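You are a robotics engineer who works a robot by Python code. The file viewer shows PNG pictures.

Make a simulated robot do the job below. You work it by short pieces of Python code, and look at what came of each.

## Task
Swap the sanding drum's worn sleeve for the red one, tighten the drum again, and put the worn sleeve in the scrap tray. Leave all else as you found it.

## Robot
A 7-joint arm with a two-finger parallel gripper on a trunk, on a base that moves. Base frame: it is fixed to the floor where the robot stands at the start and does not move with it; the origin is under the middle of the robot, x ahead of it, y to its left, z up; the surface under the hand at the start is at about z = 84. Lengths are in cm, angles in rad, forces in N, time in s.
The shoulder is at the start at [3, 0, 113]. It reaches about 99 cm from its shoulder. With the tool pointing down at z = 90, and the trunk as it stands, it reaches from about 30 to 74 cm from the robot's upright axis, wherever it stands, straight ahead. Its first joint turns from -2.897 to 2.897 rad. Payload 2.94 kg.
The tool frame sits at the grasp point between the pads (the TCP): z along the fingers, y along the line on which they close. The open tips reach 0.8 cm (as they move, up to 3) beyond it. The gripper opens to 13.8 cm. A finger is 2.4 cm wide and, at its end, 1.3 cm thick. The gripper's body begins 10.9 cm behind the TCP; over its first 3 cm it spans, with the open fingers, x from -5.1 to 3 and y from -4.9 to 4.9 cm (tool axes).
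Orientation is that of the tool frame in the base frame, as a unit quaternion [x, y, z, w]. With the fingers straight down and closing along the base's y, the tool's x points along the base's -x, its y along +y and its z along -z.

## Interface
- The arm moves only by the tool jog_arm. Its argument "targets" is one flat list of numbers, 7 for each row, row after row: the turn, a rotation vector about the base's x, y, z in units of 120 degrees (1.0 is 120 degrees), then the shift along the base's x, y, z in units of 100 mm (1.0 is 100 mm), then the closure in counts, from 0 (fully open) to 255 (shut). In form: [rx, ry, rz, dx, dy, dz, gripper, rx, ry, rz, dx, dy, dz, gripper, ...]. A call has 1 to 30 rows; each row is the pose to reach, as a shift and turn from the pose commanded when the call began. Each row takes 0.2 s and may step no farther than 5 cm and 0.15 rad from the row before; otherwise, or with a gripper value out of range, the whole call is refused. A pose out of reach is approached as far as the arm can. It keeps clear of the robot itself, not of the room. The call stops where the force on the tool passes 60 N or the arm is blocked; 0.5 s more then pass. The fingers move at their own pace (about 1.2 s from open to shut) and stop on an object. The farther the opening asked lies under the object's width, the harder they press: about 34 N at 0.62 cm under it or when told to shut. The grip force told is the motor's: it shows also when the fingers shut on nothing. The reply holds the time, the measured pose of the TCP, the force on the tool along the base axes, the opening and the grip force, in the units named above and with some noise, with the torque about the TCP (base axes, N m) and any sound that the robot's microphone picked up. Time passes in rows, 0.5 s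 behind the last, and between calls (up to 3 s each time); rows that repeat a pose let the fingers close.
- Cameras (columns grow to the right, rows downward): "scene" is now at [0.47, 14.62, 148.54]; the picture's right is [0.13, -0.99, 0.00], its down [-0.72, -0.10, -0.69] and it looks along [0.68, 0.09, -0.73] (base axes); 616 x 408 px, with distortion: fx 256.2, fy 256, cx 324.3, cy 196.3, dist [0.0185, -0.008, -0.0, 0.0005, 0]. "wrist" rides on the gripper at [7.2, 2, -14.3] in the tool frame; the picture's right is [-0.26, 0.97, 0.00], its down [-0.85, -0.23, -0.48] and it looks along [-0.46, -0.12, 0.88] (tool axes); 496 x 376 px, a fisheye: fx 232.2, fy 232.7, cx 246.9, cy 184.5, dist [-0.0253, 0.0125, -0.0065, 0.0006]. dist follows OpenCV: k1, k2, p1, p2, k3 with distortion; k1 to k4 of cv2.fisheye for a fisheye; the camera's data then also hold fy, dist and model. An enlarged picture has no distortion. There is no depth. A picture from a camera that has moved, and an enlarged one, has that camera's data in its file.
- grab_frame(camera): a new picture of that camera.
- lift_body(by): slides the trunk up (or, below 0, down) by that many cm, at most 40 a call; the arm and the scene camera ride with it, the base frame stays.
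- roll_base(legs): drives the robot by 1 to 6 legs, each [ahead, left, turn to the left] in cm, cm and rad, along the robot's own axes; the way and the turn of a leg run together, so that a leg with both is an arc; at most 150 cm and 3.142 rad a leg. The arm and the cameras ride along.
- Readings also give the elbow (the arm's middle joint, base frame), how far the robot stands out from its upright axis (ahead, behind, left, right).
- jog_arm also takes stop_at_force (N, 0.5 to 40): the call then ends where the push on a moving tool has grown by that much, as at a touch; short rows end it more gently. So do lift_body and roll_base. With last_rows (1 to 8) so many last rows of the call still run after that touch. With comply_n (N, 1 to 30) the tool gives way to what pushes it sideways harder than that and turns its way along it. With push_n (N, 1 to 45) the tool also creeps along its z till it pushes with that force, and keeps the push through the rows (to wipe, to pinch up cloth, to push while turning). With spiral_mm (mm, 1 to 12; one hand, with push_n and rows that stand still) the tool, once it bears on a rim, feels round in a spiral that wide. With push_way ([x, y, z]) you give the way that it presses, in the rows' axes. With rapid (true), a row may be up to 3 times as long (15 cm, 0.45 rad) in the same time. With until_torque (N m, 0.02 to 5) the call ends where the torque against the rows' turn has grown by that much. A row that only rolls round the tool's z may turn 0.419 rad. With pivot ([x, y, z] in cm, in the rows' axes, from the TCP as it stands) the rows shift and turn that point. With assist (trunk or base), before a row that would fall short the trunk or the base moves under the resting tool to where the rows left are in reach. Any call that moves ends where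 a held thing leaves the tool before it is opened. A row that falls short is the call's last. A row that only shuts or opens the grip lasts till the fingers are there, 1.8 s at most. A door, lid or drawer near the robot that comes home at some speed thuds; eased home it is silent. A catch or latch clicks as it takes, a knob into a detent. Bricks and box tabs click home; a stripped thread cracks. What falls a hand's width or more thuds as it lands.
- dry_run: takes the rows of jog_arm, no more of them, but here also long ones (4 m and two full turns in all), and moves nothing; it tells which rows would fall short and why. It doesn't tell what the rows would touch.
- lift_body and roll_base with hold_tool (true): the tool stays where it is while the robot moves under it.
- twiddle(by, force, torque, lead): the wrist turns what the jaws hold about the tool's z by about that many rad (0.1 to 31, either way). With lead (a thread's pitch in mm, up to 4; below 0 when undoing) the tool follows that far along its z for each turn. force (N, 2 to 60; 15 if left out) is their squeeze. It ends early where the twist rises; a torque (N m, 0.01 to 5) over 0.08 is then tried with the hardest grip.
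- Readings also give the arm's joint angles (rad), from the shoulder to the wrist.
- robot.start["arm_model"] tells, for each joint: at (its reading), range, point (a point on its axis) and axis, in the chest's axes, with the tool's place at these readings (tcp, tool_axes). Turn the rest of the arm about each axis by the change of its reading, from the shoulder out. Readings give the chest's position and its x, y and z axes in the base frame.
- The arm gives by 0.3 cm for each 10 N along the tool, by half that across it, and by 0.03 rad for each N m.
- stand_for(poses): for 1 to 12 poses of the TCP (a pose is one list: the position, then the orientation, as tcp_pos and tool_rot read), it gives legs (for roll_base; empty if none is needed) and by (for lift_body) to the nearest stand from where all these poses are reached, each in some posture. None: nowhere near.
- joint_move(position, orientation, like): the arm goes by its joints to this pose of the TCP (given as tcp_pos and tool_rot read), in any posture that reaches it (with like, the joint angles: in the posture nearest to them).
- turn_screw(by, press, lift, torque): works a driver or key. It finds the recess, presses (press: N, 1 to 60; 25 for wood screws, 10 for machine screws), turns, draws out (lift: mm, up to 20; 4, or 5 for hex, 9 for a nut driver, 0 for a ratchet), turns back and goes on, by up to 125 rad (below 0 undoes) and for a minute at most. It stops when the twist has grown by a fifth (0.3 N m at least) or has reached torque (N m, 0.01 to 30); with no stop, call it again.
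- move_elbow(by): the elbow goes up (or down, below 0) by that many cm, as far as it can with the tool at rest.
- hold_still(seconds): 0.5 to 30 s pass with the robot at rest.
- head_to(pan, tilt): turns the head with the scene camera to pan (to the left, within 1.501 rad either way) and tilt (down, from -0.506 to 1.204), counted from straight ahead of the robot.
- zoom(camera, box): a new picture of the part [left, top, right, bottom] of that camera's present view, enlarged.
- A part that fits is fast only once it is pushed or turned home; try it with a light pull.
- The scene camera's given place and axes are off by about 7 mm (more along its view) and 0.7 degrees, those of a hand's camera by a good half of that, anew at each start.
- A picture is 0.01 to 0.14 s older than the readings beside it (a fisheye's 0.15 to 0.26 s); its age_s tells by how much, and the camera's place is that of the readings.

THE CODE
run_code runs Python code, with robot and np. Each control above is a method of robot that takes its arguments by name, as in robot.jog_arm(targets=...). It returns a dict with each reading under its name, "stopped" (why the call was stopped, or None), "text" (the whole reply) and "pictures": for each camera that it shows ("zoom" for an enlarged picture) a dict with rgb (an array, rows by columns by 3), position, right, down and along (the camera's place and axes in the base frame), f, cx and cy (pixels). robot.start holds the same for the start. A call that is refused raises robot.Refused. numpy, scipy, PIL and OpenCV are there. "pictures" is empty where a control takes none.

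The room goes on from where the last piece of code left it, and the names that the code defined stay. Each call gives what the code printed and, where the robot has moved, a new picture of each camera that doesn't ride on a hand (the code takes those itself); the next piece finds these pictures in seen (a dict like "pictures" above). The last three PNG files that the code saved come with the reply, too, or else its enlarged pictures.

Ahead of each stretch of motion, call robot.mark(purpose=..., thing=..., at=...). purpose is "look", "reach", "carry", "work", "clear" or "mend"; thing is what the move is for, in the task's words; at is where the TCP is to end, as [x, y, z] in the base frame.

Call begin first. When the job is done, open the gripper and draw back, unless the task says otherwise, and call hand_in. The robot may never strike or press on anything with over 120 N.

Request:
begin()

```text
The code runs in /workdir/runs/start0.
time_s: 0.0
tcp_pos: [35.78, 24.44, 113.01]
tool_rot: [0.0, 1.0, 0.0, 0.0]
wrist_force: [0.9, 0.5, 0.1]
ft_torque: [0.02, -0.01, 0.0]
finger_gap: 13.78
grip_force: 0.0
joint angles: [-0.883, 0.093, -0.26, 1.815, 0.024, 1.237, 0.616]
elbow: [7.94, 4.62, 148.72]
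trunk travel left (down, up): [-35.0, 10.4]
robot x, y, heading: [0.23, 0.09, 0.002]
stands out: [40.8, 28.3, 33.7, 28.3]
chest position: [-0.01, 0.03, 112.93]
chest axes: [[1.0, 0.0, 0.0], [0.0, 1.0, 0.0], [0.0, 0.0, 1.0]]
head pan, tilt: [0.131, 0.817]
at 0 s; pictures: scene
```

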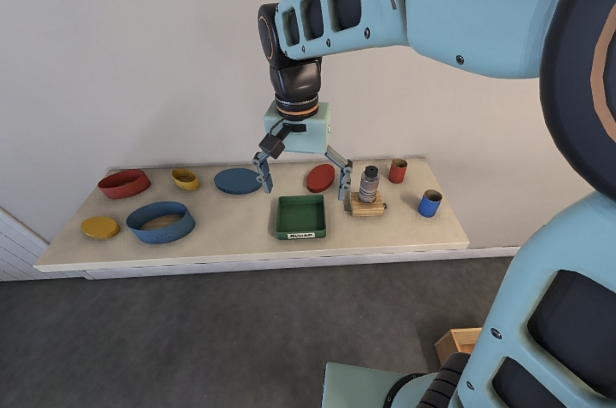

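```python
from PIL import Image
print(robot.start.keys())
print(robot.start['arm_model'])
def save(p,name):
    Image.fromarray(p['rgb']).save(name)
def info(p):
    return {k:(np.round(v,4).tolist() if k!='rgb' else v.shape) if not isinstance(v,str) else v for k,v in p.items()}
r=robot.zoom(camera='scene',box=[330,140,450,230]); z1=r['pictures']['zoom']; save(z1,'z1.png'); print(info(z1))
r=robot.zoom(camera='scene',box=[260,150,380,250]); z2=r['pictures']['zoom']; save(z2,'z2.png')
r=robot.grab_frame(camera='wrist'); w=r['pictures']['wrist']; save(w,'w.png'); print(info(w))
print(info(robot.start['pictures']['scene']))
```

```text
dict_keys(['stopped', 'text', 'time_s', 'tcp_pos', 'tool_rot', 'wrist_force', 'ft_torque', 'finger_gap', 'grip_force', 'joint angles', 'elbow', 'trunk travel left (down, up)', 'robot x, y, heading', 'stands out', 'chest position', 'chest axes', 'head pan, tilt', 'pictures', 'arm_model'])
{'at': [-0.88314, 0.09198, -0.25953, 1.81497, 0.02513, 1.23796, 0.61645], 'range': [[-2.86234, 2.86234], [-1.46608, 2.05949], [-2.56563, 2.56563], [0.03491, 2.56563], [-2.86234, 2.86234], [-2.00713, 2.00713], [-3.00197, 3.00197]], 'point': [[3.0, 0.0, -14.0], [3.0, 0.0, 0.0], [3.63, 0.77, 10.75], [7.87, 4.54, 35.54], [17.36, 11.38, 35.11], [35.72, 24.38, 27.34], [35.71, 24.38, 20.34]], 'axis': [[0.0, 0.0, -1.0], [-0.7728, 0.6347, 0.0], [0.0583, 0.071, 0.9958], [-0.5847, 0.8109, -0.0236], [0.771, 0.5465, -0.3269], [-0.5782, 0.8159, 0.0001], [-0.0002, 0.0, -1.0]], 'slides': [False, False, False, False, False, False, False], 'tcp': [35.71, 24.39, 0.14], 'tool_axes': [[-1.0, -0.0001, 0.0002], [-0.0001, 1.0, 0.0], [-0.0002, 0.0, -1.0]]}
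{'position': [0.47, 14.62, 148.54], 'right': [0.1309, -0.9914, 0.0], 'down': [-0.7222, -0.0954, -0.6851], 'along': [0.6792, 0.0897, -0.7285], 'f': 1169.9, 'cx': 9.4, 'cy': 256.8, 'age_s': 0.131, 'rgb': (411, 616, 3)}
{'position': [28.47, 26.44, 127.42], 'right': [0.2617, 0.9652, -0.0004], 'down': [0.8485, -0.2299, 0.4767], 'along': [0.4599, -0.1251, -0.8791], 'f': 232.2, 'cx': 246.9, 'cy': 184.5, 'fy': 232.7, 'dist': [-0.0253, 0.0125, -0.0065, 0.0006], 'model': 'fisheye', 'age_s': 0.245, 'rgb': (376, 496, 3)}
{'position': [0.47, 14.62, 148.54], 'right': [0.1309, -0.9914, 0.0], 'down': [-0.7222, -0.0954, -0.6851], 'along': [0.6792, 0.0897, -0.7285], 'f': 256.2, 'cx': 324.3, 'cy': 196.3, 'fy': 256.0, 'dist': [0.0185, -0.008, -0.0, 0.0005, 0.0], 'model': 'radial', 'age_s': 0.131, 'rgb': (408, 616, 3)}
at 0 s; pictures: z1.png, z2.png, w.png
```

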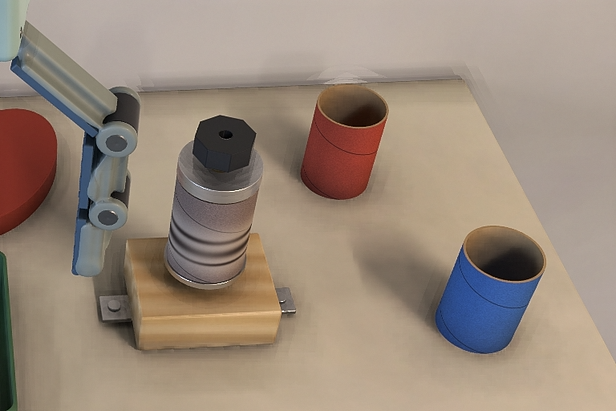

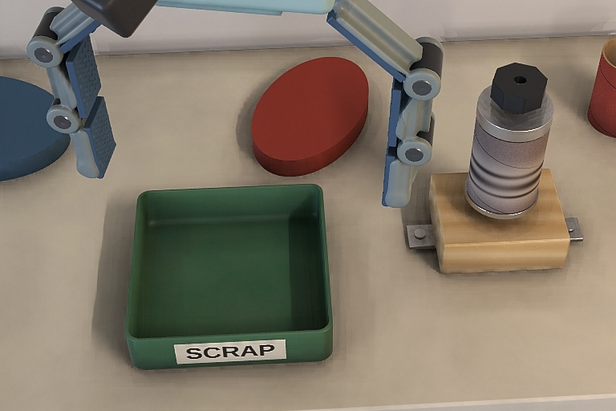

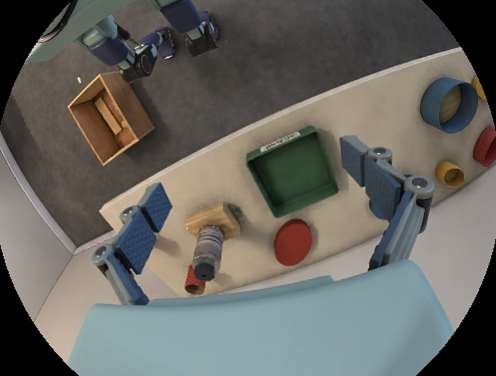

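```python
r=robot.zoom(camera='scene',box=[345,160,395,220]); z3=r['pictures']['zoom']; save(z3,'z3.png'); print(info(z3))
r=robot.zoom(camera='wrist',box=[170,195,255,300]); z4=r['pictures']['zoom']; save(z4,'z4.png'); print(info(z4))
r=robot.zoom(camera='scene',box=[380,150,450,225]); z5=r['pictures']['zoom']; save(z5,'z5.png'); print(info(z5))
```

```text
{'position': [0.47, 14.62, 148.54], 'right': [0.1309, -0.9914, 0.0], 'down': [-0.7222, -0.0954, -0.6851], 'along': [0.6792, 0.0897, -0.7285], 'f': 1753.2, 'cx': -4.5, 'cy': 248.4, 'age_s': 0.131, 'rgb': (411, 616, 3)}
{'position': [28.47, 26.44, 127.42], 'right': [0.2617, 0.9652, -0.0004], 'down': [0.8485, -0.2299, 0.4767], 'along': [0.4599, -0.1251, -0.8791], 'f': 943.2, 'cx': 409.5, 'cy': -42.6, 'age_s': 0.245, 'rgb': (496, 496, 3)}
{'position': [0.47, 14.62, 148.54], 'right': [0.1309, -0.9914, 0.0], 'down': [-0.7222, -0.0954, -0.6851], 'along': [0.6792, 0.0897, -0.7285], 'f': 1404.1, 'cx': -187.1, 'cy': 253.6, 'age_s': 0.131, 'rgb': (411, 616, 3)}
at 0 s; pictures: z3.png, z4.png, z5.png
```

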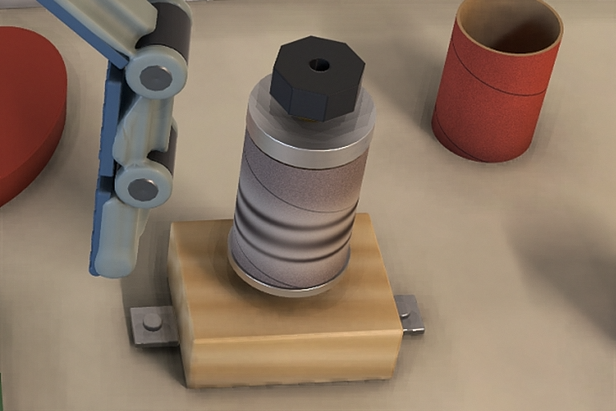

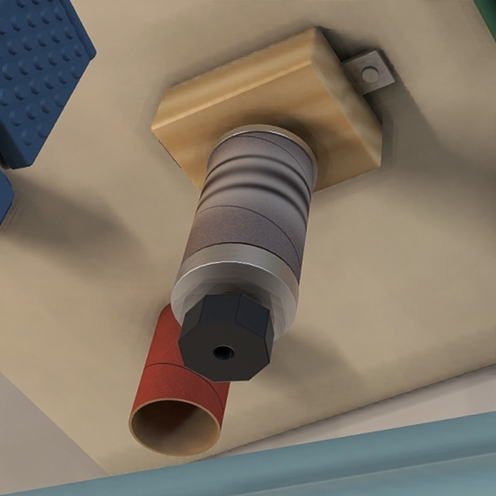

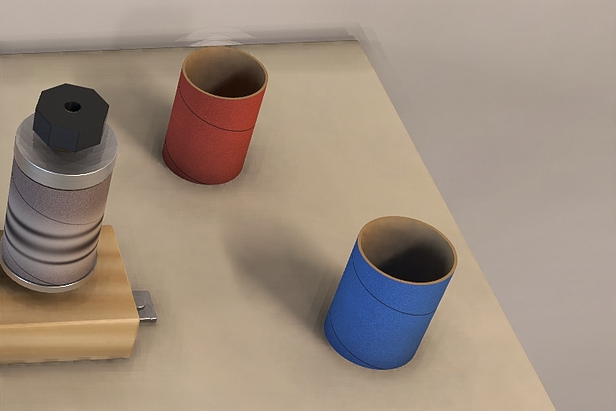

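```python
import cv2
from scipy.spatial.transform import Rotation as Rot
def ray(p,u,v):
    R=np.array([p['right'],p['down'],p['along']],float).T
    if 'dist' in p and p.get('model')=='fisheye':
        K=np.array([[p['f'],0,p['cx']],[0,p['fy'],p['cy']],[0,0,1.]])
        x,y=cv2.fisheye.undistortPoints(np.array([[[u,v]]],float),K,np.array(p['dist'],float))[0,0]
    elif 'dist' in p:
        K=np.array([[p['f'],0,p['cx']],[0,p['fy'],p['cy']],[0,0,1.]])
        x,y=cv2.undistortPoints(np.array([[[u,v]]],float),K,np.array(p['dist'],float))[0,0]
    else:
        x=(u-p['cx'])/p['f']; y=(v-p['cy'])/p['f']
    d=R@np.array([x,y,1.]); return np.array(p['position'],float), d/np.linalg.norm(d)
def proj(p,X):
    X=np.atleast_2d(np.array(X,float))
    R=np.array([p['right'],p['down'],p['along']],float)
    c=(X-np.array(p['position']))@R.T
    if 'dist' in p:
        K=np.array([[p['f'],0,p['cx']],[0,p['fy'],p['cy']],[0,0,1.]])
        if p.get('model')=='fisheye':
            return cv2.fisheye.projectPoints(c[None],np.zeros(3),np.zeros(3),K,np.array(p['dist'],float))[0][0]
        return cv2.projectPoints(c,np.zeros(3),np.zeros(3),K,np.array(p['dist'],float))[0][:,0]
    return np.stack([p['f']*c[:,0]/c[:,2]+p['cx'],p['f']*c[:,1]/c[:,2]+p['cy']],1)
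def tri(obs):
    A=np.zeros((3,3)); b=np.zeros(3); rs=[ray(*o) for o in obs]
    for o,d in rs:
        M=np.eye(3)-np.outer(d,d); A+=M; b+=M@o
    X=np.linalg.solve(A,b)
    return X,[round(float(np.linalg.norm(np.cross(X-o,d))),2) for o,d in rs]
def onz(p,u,v,z):
    o,d=ray(p,u,v); return o+d*(z-o[2])/d[2]
print('nut top',tri([(z3,319,65),(z4,224,352)]))
print('red top',tri([(z5,225,72),(z4,175,427)]))
print('screw',tri([(z3,152,320),(z4,371,74)]))
print('block FL top',tri([(z3,181,339),(z4,317,27)]))
print('block FR top',tri([(z3,403,331),(z4,152,127)]))
print('block BL top',tri([(z3,170,223),(z4,381,147)]))
def up(p,box,s,name):
    im=Image.fromarray(p['rgb']).crop(box); im=im.resize((im.width*s,im.height*s),Image.BICUBIC); im.save(name)
up(z3,(230,20,400,190),5,'a.png'); up(z4,(150,230,320,400),5,'b.png')
```

```text
nut top (array([62.59685494,  7.97442548, 96.58996115]), [0.34, 0.34])
red top (array([79.63473071, -3.75163766, 86.6653624 ]), [0.46, 0.46])
screw (array([62.62594795, 14.48047708, 77.17877046]), [0.21, 0.21])
block FL top (array([54.88750289, 13.52632221, 83.99716121]), [0.95, 0.95])
block FR top (array([59.23796067,  1.99168593, 82.33682158]), [0.02, 0.02])
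block BL top (array([66.21535794, 14.14766891, 80.65799547]), [0.52, 0.52])
at 0 s; pictures: a.png, b.png
```

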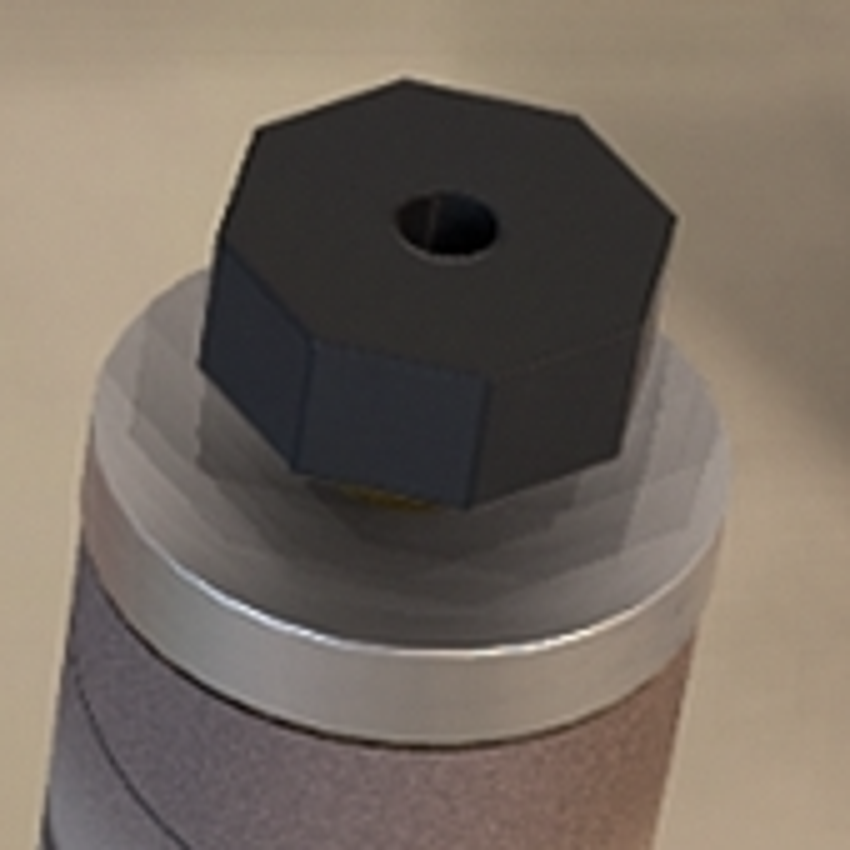

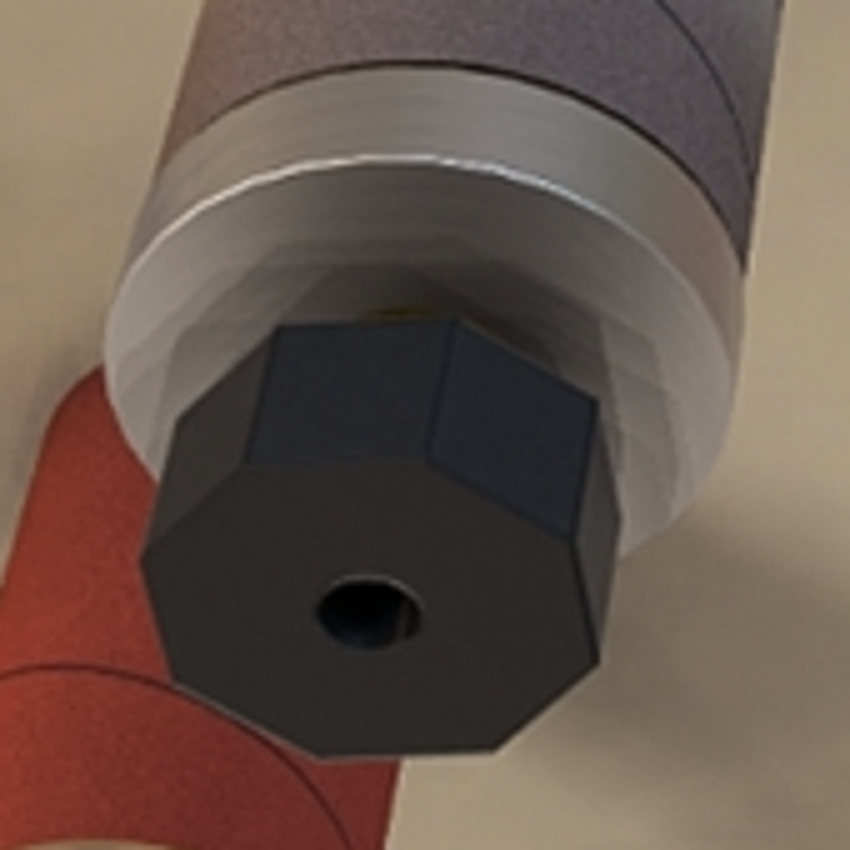

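```python
s0=robot.start['pictures']['scene']
for z in (84,82,80):
    print('z',z)
    print(' front edge',onz(s0,300,257,z).round(1),onz(s0,468,241,z).round(1),'back',onz(z5,358,41,z).round(1), onz(z1,140,92,z).round(1))
    print(' block bottom FL,FR',onz(z3,188,387,z).round(1),onz(z3,393,377,z).round(1),' wrist screw',onz(z4,371,74,z+.4).round(1),'scene screw',onz(z3,152,320,z+.4).round(1))
    print(' red bottom front',onz(z5,202,184,z).round(1),'blue',onz(z5,368,369,z).round(1))
    print(' tray bottom',onz(z2,135,368,z).round(1),onz(z2,328,359,z).round(1))
r=robot.zoom(camera='scene',box=[245,120,365,210]); z6=r['pictures']['zoom']; 
im=Image.fromarray(z6['rgb']).resize((1232,822),Image.BICUBIC); im.save('a.png'); print(info(z6))
tcp=np.array(robot.start['tcp_pos'])
print(proj(z6,[tcp+[0,6.89,-.8],tcp+[0,-6.89,-.8],tcp+[1.2,6.89,-.8],tcp+[-1.2,6.89,-.8],tcp+[1.2,-6.89,-.8],tcp+[-1.2,-6.89,-.8]])*2)
r=robot.zoom(camera='wrist',box=[85,160,205,280]); z7=r['pictures']['zoom']; save(z7,'b.png')
r=robot.zoom(camera='wrist',box=[320,120,440,240]); z8=r['pictures']['zoom']; save(z8,'c.png')
print(proj(z7,[tcp+[1.2,-6.89,-.8],tcp+[-1.2,-6.89,-.8]]),proj(z8,[tcp+[1.2,6.89,-.8],tcp+[-1.2,6.89,-.8]]))
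```

```text
z 84
 front edge [36.4 26.3 84. ] [ 48.2 -21.9  84. ] back [ 87.2 -14.4  84. ] [81.7 13.9 84. ]
 block bottom FL,FR [53.  12.4 84. ] [54.8  2.8 84. ]  wrist screw [57.5 16.3 84.4] scene screw [56.5 14.4 84.4]
 red bottom front [70.3 -2.1 84. ] blue [ 55.7 -10.9  84. ]
 tray bottom [41.2 34.  84. ] [43.8 20.2 84. ]
z 82
 front edge [37.5 26.7 82. ] [ 49.7 -23.   82. ] back [ 89.9 -15.3  82. ] [84.2 13.8 82. ]
 block bottom FL,FR [54.6 12.4 82. ] [56.5  2.5 82. ]  wrist screw [58.9 15.9 82.4] scene screw [58.3 14.4 82.4]
 red bottom front [72.4 -2.7 82. ] blue [ 57.4 -11.7  82. ]
 tray bottom [42.5 34.6 82. ] [45.2 20.3 82. ]
z 80
 front edge [38.6 27.  80. ] [ 51.2 -24.2  80. ] back [ 92.6 -16.2  80. ] [86.7 13.8 80. ]
 block bottom FL,FR [56.2 12.3 80. ] [58.2  2.1 80. ]  wrist screw [60.2 15.4 80.4] scene screw [60.  14.4 80.4]
 red bottom front [74.6 -3.2 80. ] blue [ 59.1 -12.5  80. ]
 tray bottom [43.8 35.2 80. ] [46.5 20.5 80. ]
{'position': [0.47, 14.62, 148.54], 'right': [0.1309, -0.9914, 0.0], 'down': [-0.7222, -0.0954, -0.6851], 'along': [0.6792, 0.0897, -0.7285], 'f': 1169.9, 'cx': 395.9, 'cy': 347.9, 'age_s': 0.131, 'rgb': (411, 616, 3)}
[[253.81666701 596.46886792]
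 [871.03375758 654.70286087]
 [269.0928168  559.57161595]
 [238.05352365 634.54237991]
 [876.91335803 615.99935584]
 [864.96207606 694.6707734 ]]
[[387.33134092 182.24561088]
 [348.24275149 108.02978303]] [[ 53.10571989 224.38277516]
 [ 46.78169936 144.7525843 ]]
at 0 s; pictures: a.png, b.png, c.png
```

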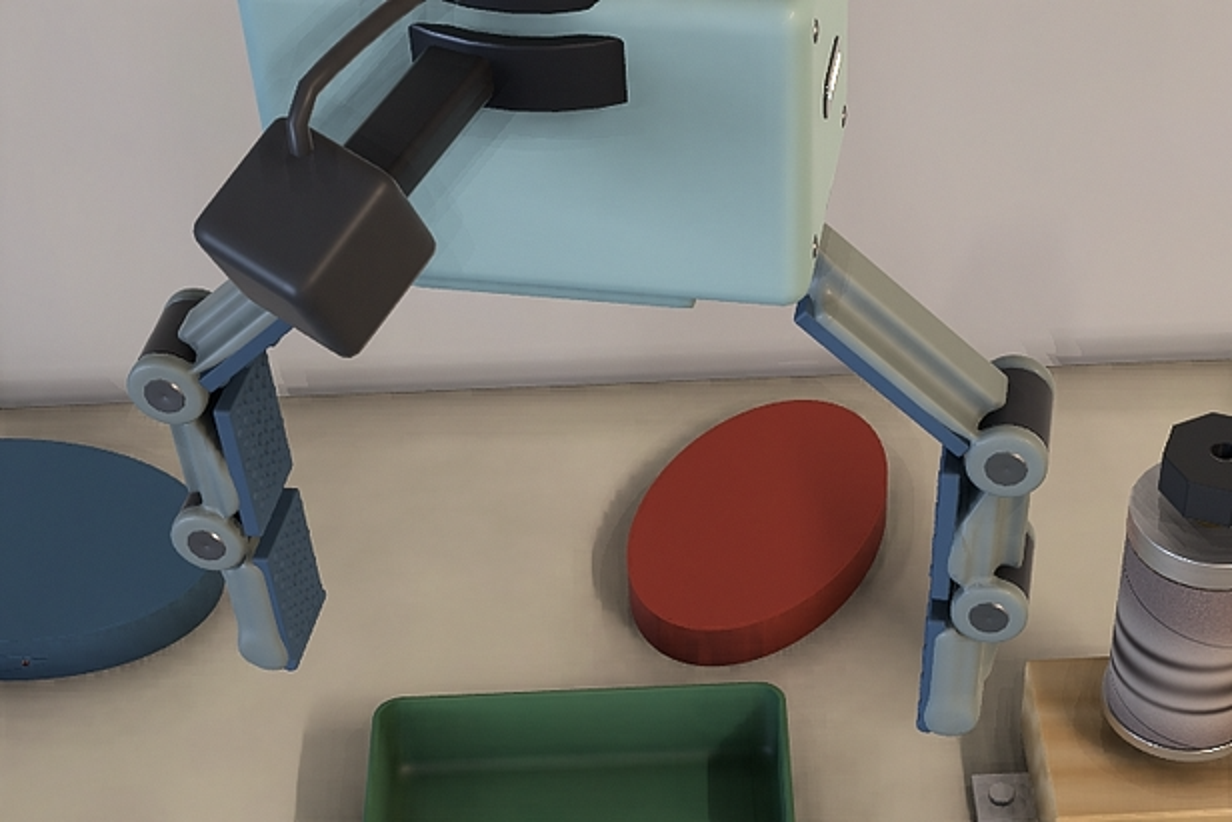

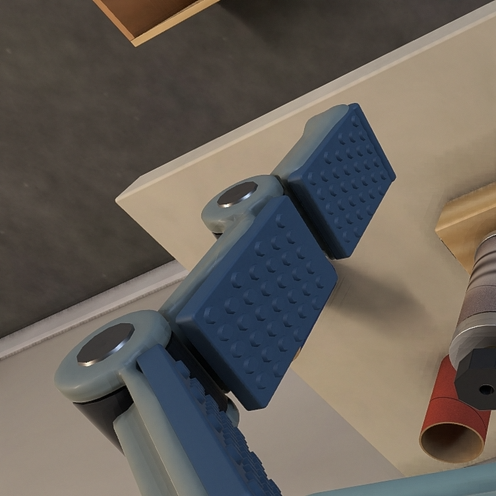

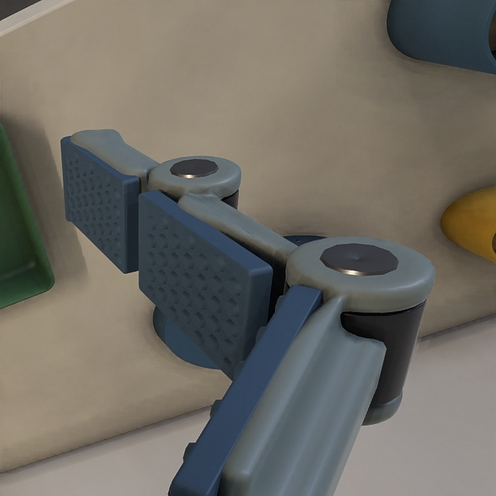

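```python
r=robot.zoom(camera='wrist',box=[50,0,290,180]); z9=r['pictures']['zoom']; Image.fromarray(z9['rgb']).resize((992,int(z9['rgb'].shape[0]*2))).save('a.png')
r=robot.zoom(camera='scene',box=[300,220,530,408]); z10=r['pictures']['zoom']; Image.fromarray(z10['rgb']).resize((1232,int(z10['rgb'].shape[0]*2))).save('b.png')
for uv in [(205,52),(148,70),(168,50),(155,128),(104,165),(70,107),(112,72)]:
    print(uv,onz(w,*uv,0).round(1),onz(w,*uv,20).round(1))
print(robot.stand_for(poses=[[74,-3,92,0,1,0,0],[74,-3,106,0,1,0,0],[59,8,112,0,1,0,0],[49,29,92,0,1,0,0]]))
t=np.array(robot.start['tcp_pos'])
for P in ([59,8,110],[59,8,100],[73,-3,92],[73,-3,106]):
    print(P,robot.dry_run(targets=[0,0,0,*((np.array(P)-t)/10),100])['text'])
```

```text
(205, 52) [12.4  7.7  0. ] [14.9 10.7 20. ]
(148, 70) [ 10.1 -26.2   0. ] [ 13. -18.  20.]
(168, 50) [  3.8 -11.4   0. ] [ 7.6 -5.4 20. ]
(155, 128) [ 44.2 -34.3   0. ] [ 41.7 -24.8  20. ]
(104, 165) [ 54.6 -83.    0. ] [ 50.5 -65.8  20. ]
(70, 107) [  6.2 -91.8   0. ] [  9.7 -73.3  20. ]
(112, 72) [  0.8 -49.3   0. ] [  5.2 -37.4  20. ]
{'stopped': None, 'text': 'legs: [[15.0, 0.0, 0.0]]\nby: 10.0', 'legs': [[15.0, 0.0, 0.0]], 'by': 10.0, 'pictures': {}}
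[59, 8, 110] every row is in reach
[59, 8, 100] every row is in reach
[73, -3, 92] every row is in reach
[73, -3, 106] would fall short: row 1 (row 1: the arm is stretched; short by 2.1 cm and 0.0 rad; the last pose is in reach with the trunk moved by 10.0 cm; with assist the robot looks for a place from which the rows are in reach)
at 0 s; pictures: scene, a.png, b.png
```

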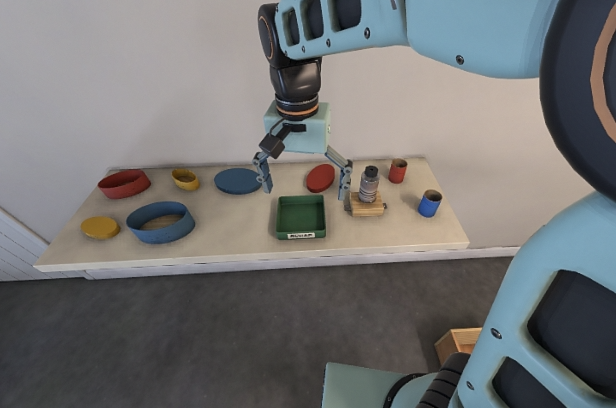

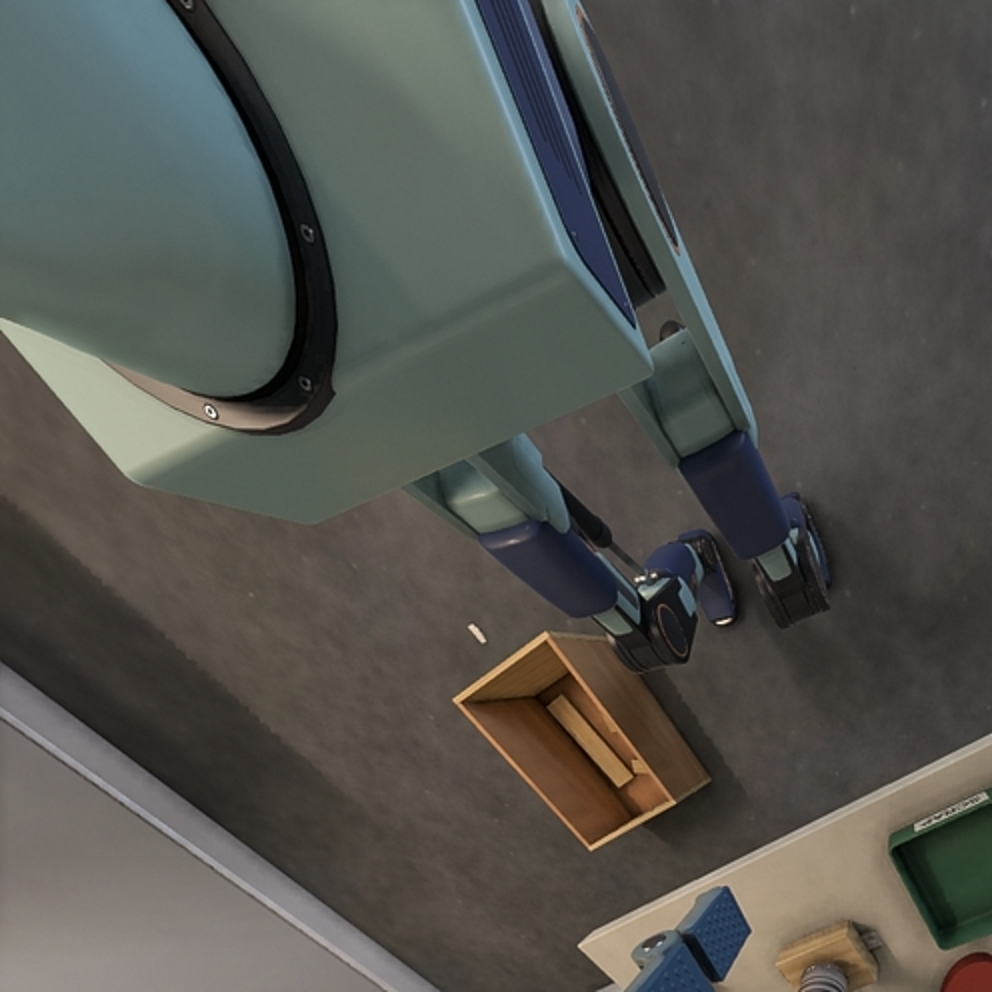

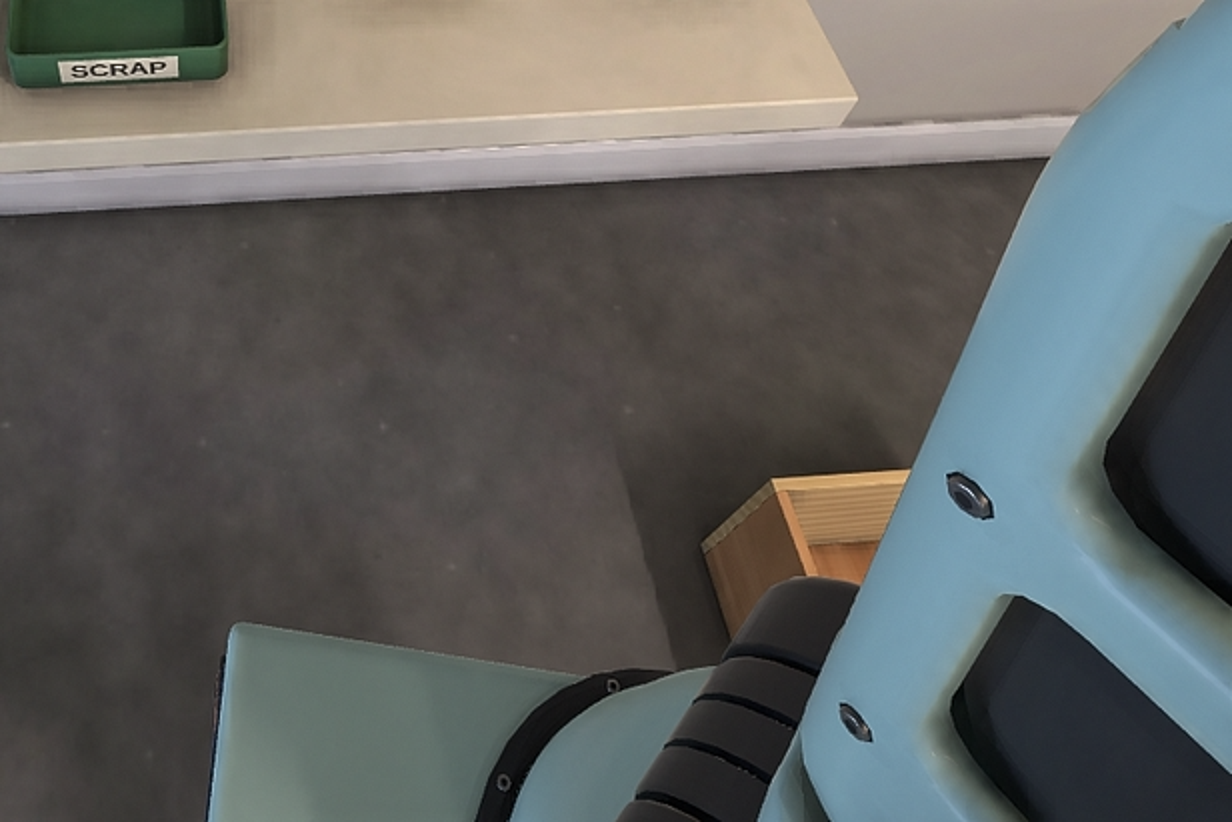

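```python
robot.mark(purpose='reach',thing="sanding drum's nut",at=[47.8,24.4,113])
r=robot.roll_base(legs=[[12,0,0]]); print(r['text'])
last=r
r=robot.zoom(camera='wrist',box=[140,150,260,290]); w2=r['pictures']['zoom']; save(w2,'a.png'); print(info(w2))
w2f=robot.grab_frame(camera='wrist')['pictures']['wrist']; save(w2f,'w.png')
r=robot.zoom(camera='scene',box=[345,180,465,290]); s2=r['pictures']['zoom']; save(s2,'b.png'); print(info(s2))
```

```text
time_s: 2.9
tcp_pos: [47.84, 24.32, 113.23]
tool_rot: [0.001, 1.0, 0.0, -0.001]
wrist_force: [0.4, 0.5, 0.4]
ft_torque: [0.02, 0.0, -0.02]
finger_gap: 13.78
grip_force: 0.1
joint angles: [-0.415, 0.093, 0.241, 1.815, -0.023, 1.239, 0.663]
elbow: [20.51, 3.33, 148.84]
trunk travel left (down, up): [-35.0, 10.4]
robot x, y, heading: [11.61, -0.09, 0.001]
stands out: [40.8, 28.3, 33.7, 28.3]
chest position: [11.96, -0.01, 113.0]
chest axes: [[1.0, -0.0018, -0.0003], [0.0018, 1.0, 0.0], [0.0003, 0.0, 1.0]]
head pan, tilt: [0.131, 0.817]
{'position': [40.38, 26.31, 127.32], 'right': [0.2636, 0.9646, -0.0013], 'down': [0.8489, -0.2313, 0.4754], 'along': [0.4583, -0.1264, -0.8798], 'f': 711.1, 'cx': 419.4, 'cy': 115.0, 'age_s': 0.256, 'rgb': (496, 496, 3)}
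{'position': [12.46, 14.62, 148.54], 'right': [0.1292, -0.9916, 0.0], 'down': [-0.7226, -0.0941, -0.6848], 'along': [0.6791, 0.0885, -0.7287], 'f': 958.2, 'cx': 7.7, 'cy': 60.8, 'age_s': 0.109, 'rgb': (411, 616, 3)}
at 3 s; pictures: scene, a.png, w.png, b.png
```

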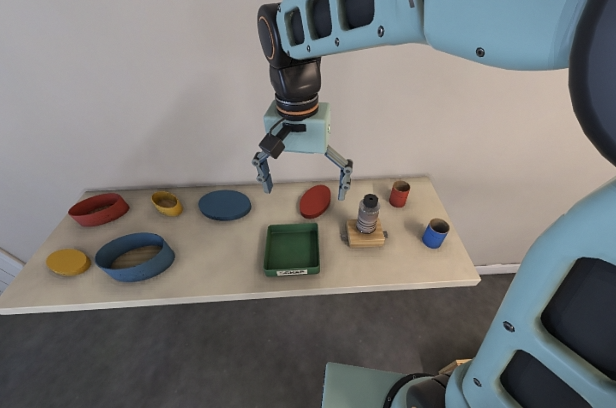

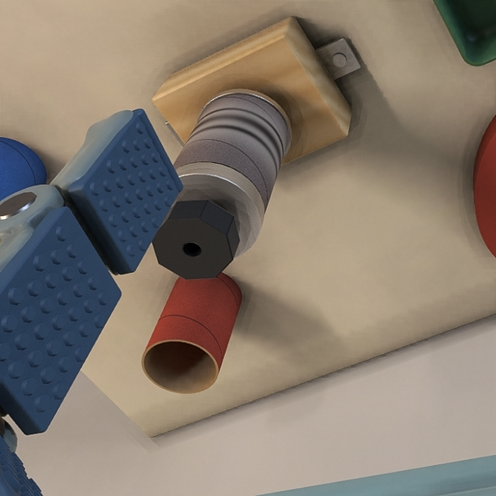

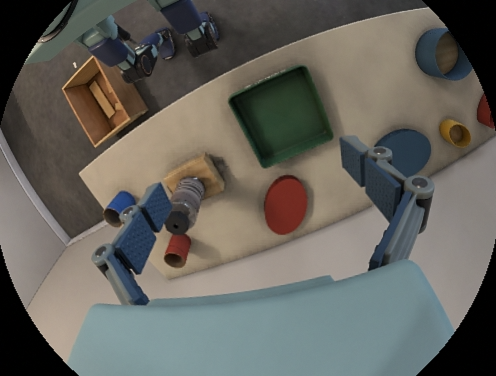

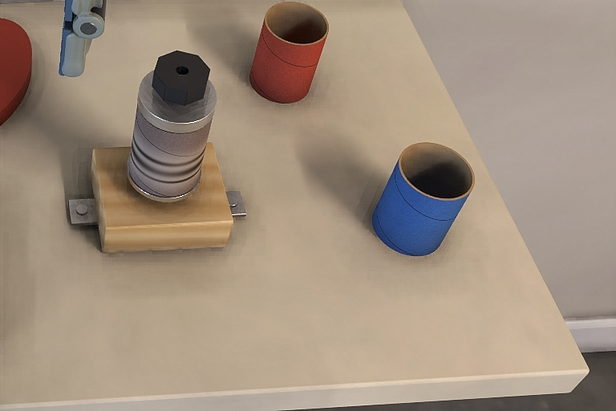

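```python
for i in range(4):
    r=robot.grab_frame(camera='wrist'); print(r['pictures']['wrist']['position'],r['pictures']['wrist']['along'],[k for k in r.keys()], r.get('tcp_pos'))
print(r['text'])
r=robot.zoom(camera='scene',box=[340,185,400,250]); s2a=r['pictures']['zoom']; up(s2a,(100,0,500,411),2,'a.png'); print(info(s2a))
r=robot.zoom(camera='wrist',box=[155,150,235,240]); w2a=r['pictures']['zoom']; up(w2a,(0,0,496,496),2,'b.png'); print(info(w2a))
```

```text
[ 40.38  26.31 127.32] [ 0.4583 -0.1264 -0.8798] ['stopped', 'text', 'taken', 'pictures'] None
[ 40.38  26.31 127.32] [ 0.4583 -0.1264 -0.8798] ['stopped', 'text', 'taken', 'pictures'] None
[ 40.38  26.31 127.32] [ 0.4583 -0.1264 -0.8798] ['stopped', 'text', 'taken', 'pictures'] None
[ 40.38  26.31 127.32] [ 0.4583 -0.1264 -0.8798] ['stopped', 'text', 'taken', 'pictures'] None
taken
{'position': [12.46, 14.62, 148.54], 'right': [0.1292, -0.9916, 0.0], 'down': [-0.7226, -0.0941, -0.6848], 'along': [0.6791, 0.0885, -0.7287], 'f': 1617.6, 'cx': 20.0, 'cy': 71.4, 'age_s': 0.109, 'rgb': (411, 616, 3)}
{'position': [40.38, 26.31, 127.32], 'right': [0.2636, 0.9646, -0.0013], 'down': [0.8489, -0.2313, 0.4754], 'along': [0.4583, -0.1264, -0.8798], 'f': 1189.7, 'cx': 533.5, 'cy': 188.5, 'age_s': 0.256, 'rgb': (496, 496, 3)}
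at 3 s; pictures: a.png, b.png
```

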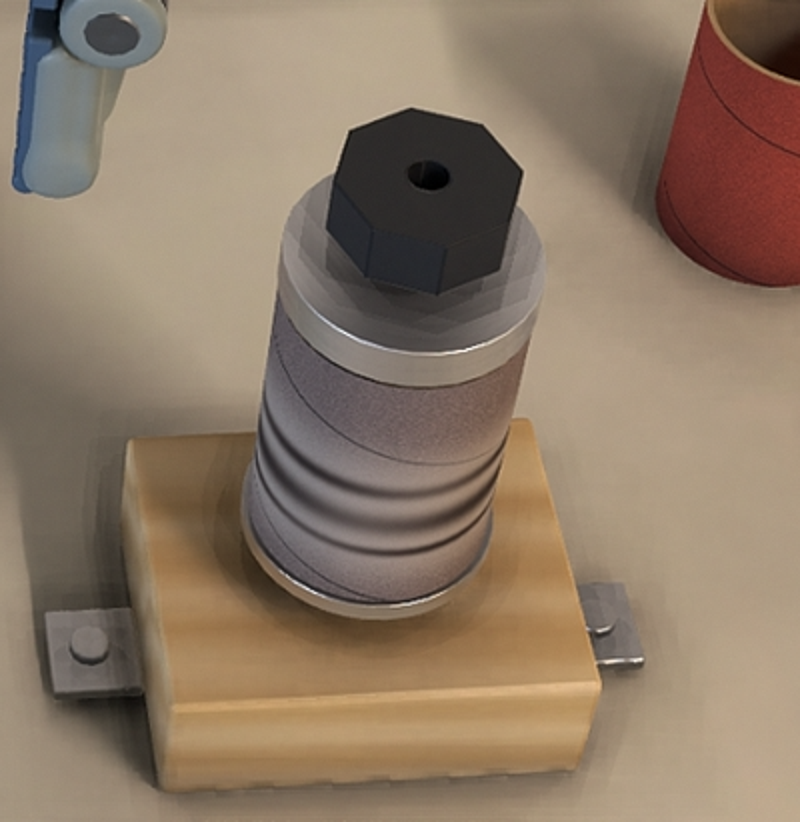

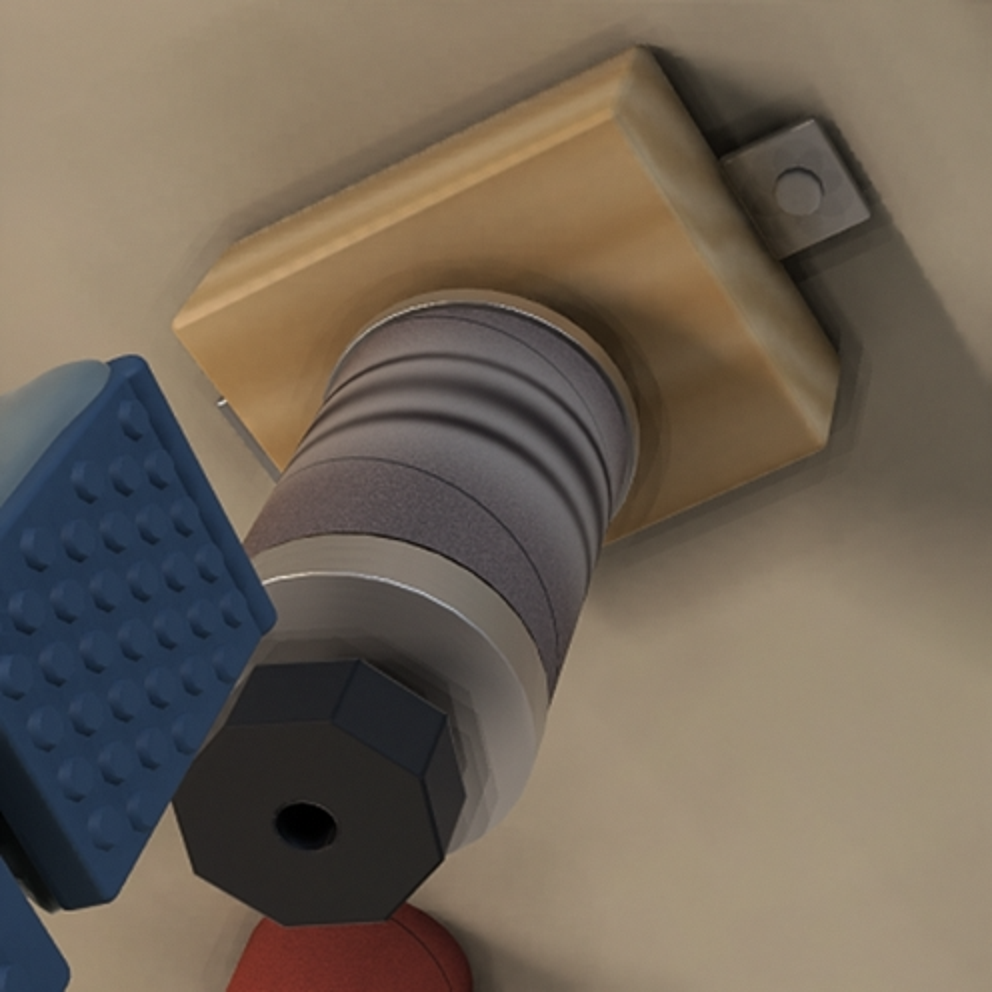

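```python
from scipy.optimize import least_squares
def camR(p):
    R=np.array([p['right'],p['down'],p['along']],float).T
    U,_,Vt=np.linalg.svd(R); return U@Vt
def corr(p,m,e=np.zeros(6)):
    R=camR(p); q=dict(p)
    Rn=Rot.from_rotvec(e[3:]).as_matrix()@R@Rot.from_rotvec(m[3:]).as_matrix()
    q['position']=np.array(p['position'])+R@m[:3]+e[:3]
    q['right'],q['down'],q['along']=Rn.T
    return q
def U(u,v,s,l=0,t=0): return (l+(u+.5)/s-.5,t+(v+.5)/s-.5)
# views: name -> (picture, camera, pose id)
V={'z3':(z3,'s',0),'z5':(z5,'s',0),'z6':(z6,'s',0),'z10':(z10,'s',0),'s0':(s0,'s',0),'z2':(z2,'s',0),'z4':(z4,'w',1),'z7':(z7,'w',1),'z8':(z8,'w',1),
   's2':(s2,'s',2),'s2a':(s2a,'s',2),'w2':(w2,'w',3),'w2a':(w2a,'w',3),'w2f':(w2f,'w',3)}
O=[]
def ob(v,name,uv,sig=1.): O.append((v,name,np.array(uv,float),sig))
ob('z3','K',U(446,226,5,230,20)); ob('z4','K',U(369,614,5,150,230)); ob('s2a','K',U(428,174,2,100)); ob('w2a','K',U(305,825,2))
# octagon vertices, counter-clockwise seen from above, 0 = front right one
for k,uv in enumerate([(487,377),(640,322),(677,217),(580,116),(406,78),(256,130),(219,235),(312,338)]): ob('z3','kv%d'%k,U(*uv,5,230,20))
for k,uv in enumerate([(245,464),(141,556),(173,683),(321,758),(495,750),(599,661),(573,538),(428,458)]): ob('z4','kv%d'%k,U(*uv,5,150,230))
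for k,uv in enumerate([(445,246),(509,220),(523,173),(483,124),(412,108),(349,130),(335,179),(373,229)]): ob('s2a','kv%d'%k,U(*uv,2,100))
for k,uv in {2:(192,890),3:(292,925),4:(388,920),5:(445,858),6:(423,777),7:(334,722)}.items():
    if k!=2: ob('w2a','kv%d'%k,U(*uv,2),1.5)
for k,uv in {0:(469,509),1:(620,457),6:(199,365),7:(293,469)}.items(): ob('z3','kb%d'%k,U(*uv,5,230,20))
for k,uv in {0:(277,326),1:(179,415),6:(597,403),7:(457,319),5:(621,520)}.items(): ob('z4','kb%d'%k,U(*uv,5,150,230))
for k,uv in {6:(446,714),7:(360,659),5:(465,797)}.items(): ob('w2a','kb%d'%k,U(*uv,2))
ob('z3','screw',(152,320)); ob('z4','screw',(371,74)); ob('s2a','screw',U(89,642,2,100)); ob('w2a','screw',U(799,191,2))
ob('z3','tab1',(130,307)); ob('z4','tab1',(395,82)); ob('s2a','tab1',U(45,610,2,100)); ob('w2a','tab1',U(869,216,2))
ob('z5','red',(224,72),1.5); ob('z4','red',(175,427),1.5); ob('s2','red',(297,22),1.5); ob('w2','red',(181,365),1.5)
ob('z5','cBR',(358,41),2); ob('w2','cBR',(153,436),2)
ob('z10','cFR',U(857,98,2),1.5); ob('s2','cFR',(589,370),1.5); ob('z7','cFR',(116,199),1.5); ob('w2f','cFR',(79,175),1)
# finger tips at the start
T0=np.array([35.72,24.42,113.07])
FIX={'f1':T0+[-1.2,6.89,-.8],'f2':T0+[1.2,6.89,-.8],'f3':T0+[-1.2,-6.89,-.8],'f4':T0+[1.2,-6.89,-.8]}
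ob('z6','f1',U(297,668,2),4); ob('z6','f2',U(326,594,2),4); ob('z6','f3',U(919,730,2),4)
ob('z7','f3',(358,103),5); ob('z7','f4',(396,178),5); ob('z8','f1',(61,139),5); ob('z8','f2',(66,220),5)
def BA(verbose=True):
    global MS,MW,PE,PT,KN
    free=sorted({o[1] for o in O if o[1] not in FIX and o[1][:2] not in('kv','kb')})
    npz=max(v[2] for v in V.values())+1
    x0=np.concatenate([np.zeros(12+6*npz),[1.9,3.3,1.4]]+[tri([(V[o[0]][0],*o[2]) for o in O if o[1]==n])[0] for n in free])
    def unpack(x):
        pe=x[12:12+6*npz].reshape(-1,6); kn=x[12+6*npz:15+6*npz]; P=dict(zip(free,x[15+6*npz:].reshape(-1,3))); P.update(FIX)
        for k in range(8):
            a=kn[1]+k*np.pi/4; P['kv%d'%k]=P['K']+kn[0]*np.array([np.cos(a),np.sin(a),0]); P['kb%d'%k]=P['kv%d'%k]-[0,0,kn[2]]
        return x[:6],x[6:12],pe,kn,P
    def res(x):
        ms,mw,pe,kn,P=unpack(x)
        C={n:corr(p,ms if c=='s' else mw,pe[i]) for n,(p,c,i) in V.items()}
        r=[(proj(C[v],P[n])[0]-uv)/s for v,n,uv,s in O]
        r+=[ms/np.array([.5,.5,.8,.01,.01,.01]),mw/np.array([.3,.3,.45,.006,.006,.006]),(pe/np.array([.07,.07,.07,.001,.001,.001])).ravel()]
        r+=[[(P['cBR'][2]-P['cFR'][2])/.2]]
        return np.concatenate(r)
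    s=least_squares(res,x0,loss='soft_l1',f_scale=2)
    MS,MW,PE,KN,PT=unpack(s.x)
    cov=np.linalg.inv(s.jac.T@s.jac); sd=np.sqrt(np.diag(cov))
    if verbose:
        print('cost',s.cost,len(s.fun)); print('MS',MS.round(4),'MW',MW.round(4),'KN',KN.round(3)); print(PE.round(3))
        for i,n in enumerate(free): print(n,PT[n].round(2),sd[15+6*npz+3*i:18+6*npz+3*i].round(2))
        print([(o[0],o[1],s.fun[2*i:2*i+2].round(1).tolist()) for i,o in enumerate(O) if np.abs(s.fun[2*i:2*i+2]).max()>2])
BA()
```

```text
cost 16.64061108031005 177
MS [-0.6011 -0.1718 -0.4203  0.0093 -0.0104  0.0013] MW [-0.2167  0.1063  0.0362 -0.0014 -0.0025  0.0015] KN [1.952 3.334 1.443]
[[ 0.024  0.002  0.017  0.    -0.001 -0.   ]
 [-0.015 -0.051 -0.048 -0.     0.     0.   ]
 [-0.025  0.008 -0.012  0.     0.     0.   ]
 [ 0.017  0.037  0.05   0.    -0.    -0.   ]]
K [ 58.51   9.85 100.7 ] [0.25 0.16 0.25]
cBR [ 89.19 -13.07  83.84] [0.74 0.48 0.56]
cFR [ 48.76 -21.12  83.89] [0.33 0.48 0.54]
red [74.14 -0.83 91.61] [0.49 0.31 0.44]
screw [57.27 15.94 84.89] [0.28 0.17 0.39]
tab1 [58.23 17.06 84.68] [0.29 0.16 0.4 ]
[('w2a', 'kv3', [-2.4, 0.1])]
at 3 s; pictures: none, as the robot has not moved
```

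```python
def C(n):
    p,c,i=V[n]; return corr(p,MS if c=='s' else MW,PE[i])
def fitcirc(obs,c0,z0,r0,fixc=False):
    def res(x):
        c=c0 if fixc else x[2:4]
        out=[]
        for p,uv in obs:
            X=onz(p,*uv,x[0]); out.append(np.hypot(X[0]-c[0],X[1]-c[1])-x[1])
        return np.array(out)
    s=least_squares(res,[z0,r0]+([] if fixc else list(c0)))
    return s.x.round(2),np.abs(s.fun).max().round(3)
K=PT['K']
o=[(C('z3'),U(*uv,5,230,20)) for uv in [(93,420),(150,305),(200,572),(330,640),(450,654),(600,622),(700,540),(731,460),(700,365)]]+[(C('z4'),U(*uv,5,150,230)) for uv in [(105,345),(135,450),(190,215),(300,167),(400,158),(550,188),(680,280),(733,380),(690,500)]]
print('washer top',fitcirc(o,K[:2],98.5,2.7),fitcirc(o,K[:2],98.5,2.7,True))
o=[(C('z3'),U(*uv,5,230,20)) for uv in [(100,575),(200,682),(300,727),(430,745),(560,728),(660,670)]]+[(C('z4'),U(*uv,5,150,230)) for uv in [(200,135),(300,82),(420,66),(550,90),(660,160),(735,255)]]
print('washer bottom',fitcirc(o,K[:2],97.5,2.7,True))
o=[(C('s2a'),U(*uv,2,100)) for uv in [(243,510),(270,560),(320,595),(380,606),(440,593),(480,560),(493,520)]]+[(C('w2a'),U(*uv,2)) for uv in [(345,350),(390,315),(450,302),(520,312),(590,355),(630,420),(630,480)]]
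print('flange top',fitcirc(o,K[:2],90,2.9,True))
print('block top', tri([(C('s2a'),*U(173,706,2,100)),(C('w2a'),*U(613,112,2))]), tri([(C('s2a'),*U(600,684,2,100)),(C('w2a'),*U(173,326,2))]),tri([(C('s2a'),*U(128,438,2,100)),(C('w2a'),*U(824,444,2))]))
o=[(C('w2'),uv) for uv in [(142,360),(150,380),(185,393),(210,386),(219,370),(208,349),(178,339),(152,345)]]+[(C('z4'),uv) for uv in [(130,422),(145,446),(180,457),(210,450),(221,432),(205,409),(170,398),(140,405)]]
print('red top',fitcirc(o,[74,-1],91.6,2.6))
o=[(C('s2'),uv) for uv in [(250,80),(258,95),(282,103),(300,99),(309,90)]]
print('red bottom',[onz(p,*uv,84).round(1) for p,uv in o])
def overlay(p,circles,name,s=2,pts=[]):
    im=np.array(Image.fromarray(p['rgb']).resize((p['rgb'].shape[1]*s,p['rgb'].shape[0]*s),Image.BICUBIC))
    a=np.linspace(0,2*np.pi,90)
    for (x,y,z,r) in circles:
        for u,v in proj(p,np.stack([x+r*np.cos(a),y+r*np.sin(a),z+0*a],1)):
            cv2.circle(im,(int(round((u+.5)*s-.5)),int(round((v+.5)*s-.5))),1,(0,255,0),-1)
    for X in pts:
        u,v=proj(p,X)[0]; cv2.drawMarker(im,(int(round((u+.5)*s-.5)),int(round((v+.5)*s-.5))),(255,0,255),cv2.MARKER_CROSS,12,1)
    Image.fromarray(im).save(name)
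```

```text
washer top (array([98.35,  2.73, 58.49,  9.85]), np.float64(0.067)) (array([98.33,  2.73]), np.float64(0.071))
washer bottom (array([97.23,  2.7 ]), np.float64(0.099))
flange top (array([89.69,  2.83]), np.float64(0.071))
block top (array([53.7957885 , 13.89471136, 87.73775636]), [0.0, 0.0]) (array([55.66003509,  4.39648261, 87.7044797 ]), [0.01, 0.01]) (array([61.2163083 , 15.44753152, 87.88612771]), [0.03, 0.03])
red top (array([91.73,  2.7 , 74.1 , -0.77]), np.float64(0.085))
red bottom [array([74.1,  1.8, 84. ]), array([72.3,  1.1, 84. ]), array([71.6, -0.9, 84. ]), array([72.3, -2.6, 84. ]), array([73.5, -3.5, 84. ])]
at 3 s; pictures: none, as the robot has not moved
```

```python
from scipy.interpolate import PchipInterpolator
R0=Rot.from_quat([0,1,0,0])
cmd={'p':np.array([47.7,24.35,113.1]),'yaw':0.0,'g':0}
def yawof(r):
    M=Rot.from_quat(r['tool_rot']).as_matrix(); return np.arctan2(-M[0,1],M[1,1])
def tilt(r): return Rot.from_quat(r['tool_rot']).as_matrix()[:2,2]
def brief(r):
    print('t',r.get('time_s'),'tcp',r['tcp_pos'],'yaw',round(np.degrees(yawof(r)),1),'zdir',tilt(r).round(3),'F',r['wrist_force'],'T',r['ft_torque'],'gap',r['finger_gap'],'grip',r['grip_force'],'stopped',r['stopped'])
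    known=('time_s','tcp_pos','tool_rot','wrist_force','ft_torque','finger_gap','grip_force','elbow','trunk travel','robot x','stands out','chest','head pan')
    for l in r['text'].split('\n'):
        if not l.startswith(known): print('   ',l)
def plan(wps,speed=15.,nmin=3,gspan=(0,1)):
    # wps: list of (pos, yaw, grip); smooth path from the commanded pose, eased at both ends
    pts=[np.r_[cmd['p'],cmd['yaw'],cmd['g']]]+[np.r_[np.array(p,float),y,g] for p,y,g in wps]
    pts=np.array(pts); d=np.maximum(np.linalg.norm(np.diff(pts[:,:3],axis=0),axis=1),np.abs(np.diff(pts[:,3]))*speed/0.45); d=np.maximum(d,1e-3)
    s=np.r_[0,np.cumsum(d)]; f=PchipInterpolator(s,pts) if len(pts)>2 else (lambda q: pts[0]+np.outer(q/s[-1],pts[1]-pts[0]))
    n=int(min(30,max(nmin,np.ceil(s[-1]/speed/0.2*1.15))))
    u=np.arange(1,n+1)/n; e=0.35*u+0.65*(u*u*(3-2*u))
    return f(e*s[-1])
def send(Q,**kw):
    global last
    rows=[]
    for q in Q:
        rows+=[0,0,(q[3]-cmd['yaw'])/np.radians(120),*((q[:3]-cmd['p'])/10),int(round(np.clip(q[4],0,255)))]
    r=robot.jog_arm(targets=[float(x) for x in rows],**kw); last=r
    cmd['g']=int(round(Q[-1][4]))
    if r['stopped'] is None and not any(k in kw for k in('push_n','comply_n')):
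        cmd['p']=np.array(Q[-1][:3]); cmd['yaw']=Q[-1][3]
    else:
        cmd['p']=np.array(r['tcp_pos']); y=yawof(r); cmd['yaw']=y+2*np.pi*round((cmd['yaw']-y)/2/np.pi)
    brief(r); return r
def go(wps,speed=15.,nmin=3,hold=0,**kw):
    Q=plan(wps,speed,nmin)
    if hold: Q=np.vstack([Q]+[Q[-1:]]*hold)
    return send(Q,**kw)
def zoomat(cam,X,half):
    p=robot.grab_frame(camera=cam)['pictures'][cam]
    u,v=proj(corr(p,MW if cam=='wrist' else MS),X)[0]
    H,W=p['rgb'].shape[:2]; hy=half if cam=='wrist' else half*2/3
    l=int(np.clip(u-half,0,W-2*half)); t=int(np.clip(v-hy,0,H-2*hy))
    return robot.zoom(camera=cam,box=[l,t,int(l+2*half),int(t+2*hy)])['pictures']['zoom']
yawK=KN[1]+np.pi/8-3*np.pi/4-np.pi/2; print(np.degrees(yawK))
robot.mark(purpose='reach',thing="sanding drum's nut",at=[58.5,9.85,106.5])
r=go([([54.5,15.5,111.5],yawK*.6,95),([58.5,9.85,106.5],yawK,150)],speed=14)
w3f=robot.grab_frame(camera='wrist')['pictures']['wrist']; save(w3f,'w.png')
w3=zoomat('wrist',[58.5,9.85,102],62); up(w3,(0,0,496,496),2,'a.png'); print(info(w3))
s3=zoomat('scene',[58.5,9.85,102],51); up(s3,(0,0,616,411),2,'b.png'); print(info(s3))
```

```text
-11.470615821721912
t 5.1 tcp [58.44, 9.95, 106.42] yaw -11.6 zdir [0.    0.002] F [-0.1, -0.4, -0.9] T [-0.01, 0.02, 0.0] gap 5.74 grip 0.1 stopped None
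    joint angles: [-0.176, 0.246, 0.056, 1.817, -0.014, 1.08, 0.438]
    joints allow a turn about the tool's z of: [2.618, -4.363]
{'position': [51.67, 13.33, 120.78], 'right': [0.4515, 0.8923, 0.0003], 'down': [0.7852, -0.3974, 0.4749], 'along': [0.4239, -0.2141, -0.88], 'f': 855.1, 'cx': 238.8, 'cy': 361.2, 'age_s': 0.239, 'rgb': (496, 496, 3)}
{'position': [12.48, 14.62, 148.55], 'right': [0.1292, -0.9916, 0.0], 'down': [-0.7224, -0.0941, -0.6851], 'along': [0.6793, 0.0885, -0.7285], 'f': 1546.7, 'cx': 26.9, 'cy': 212.9, 'age_s': 0.125, 'rgb': (411, 616, 3)}
at 5 s; pictures: scene, w.png, a.png, b.png
```

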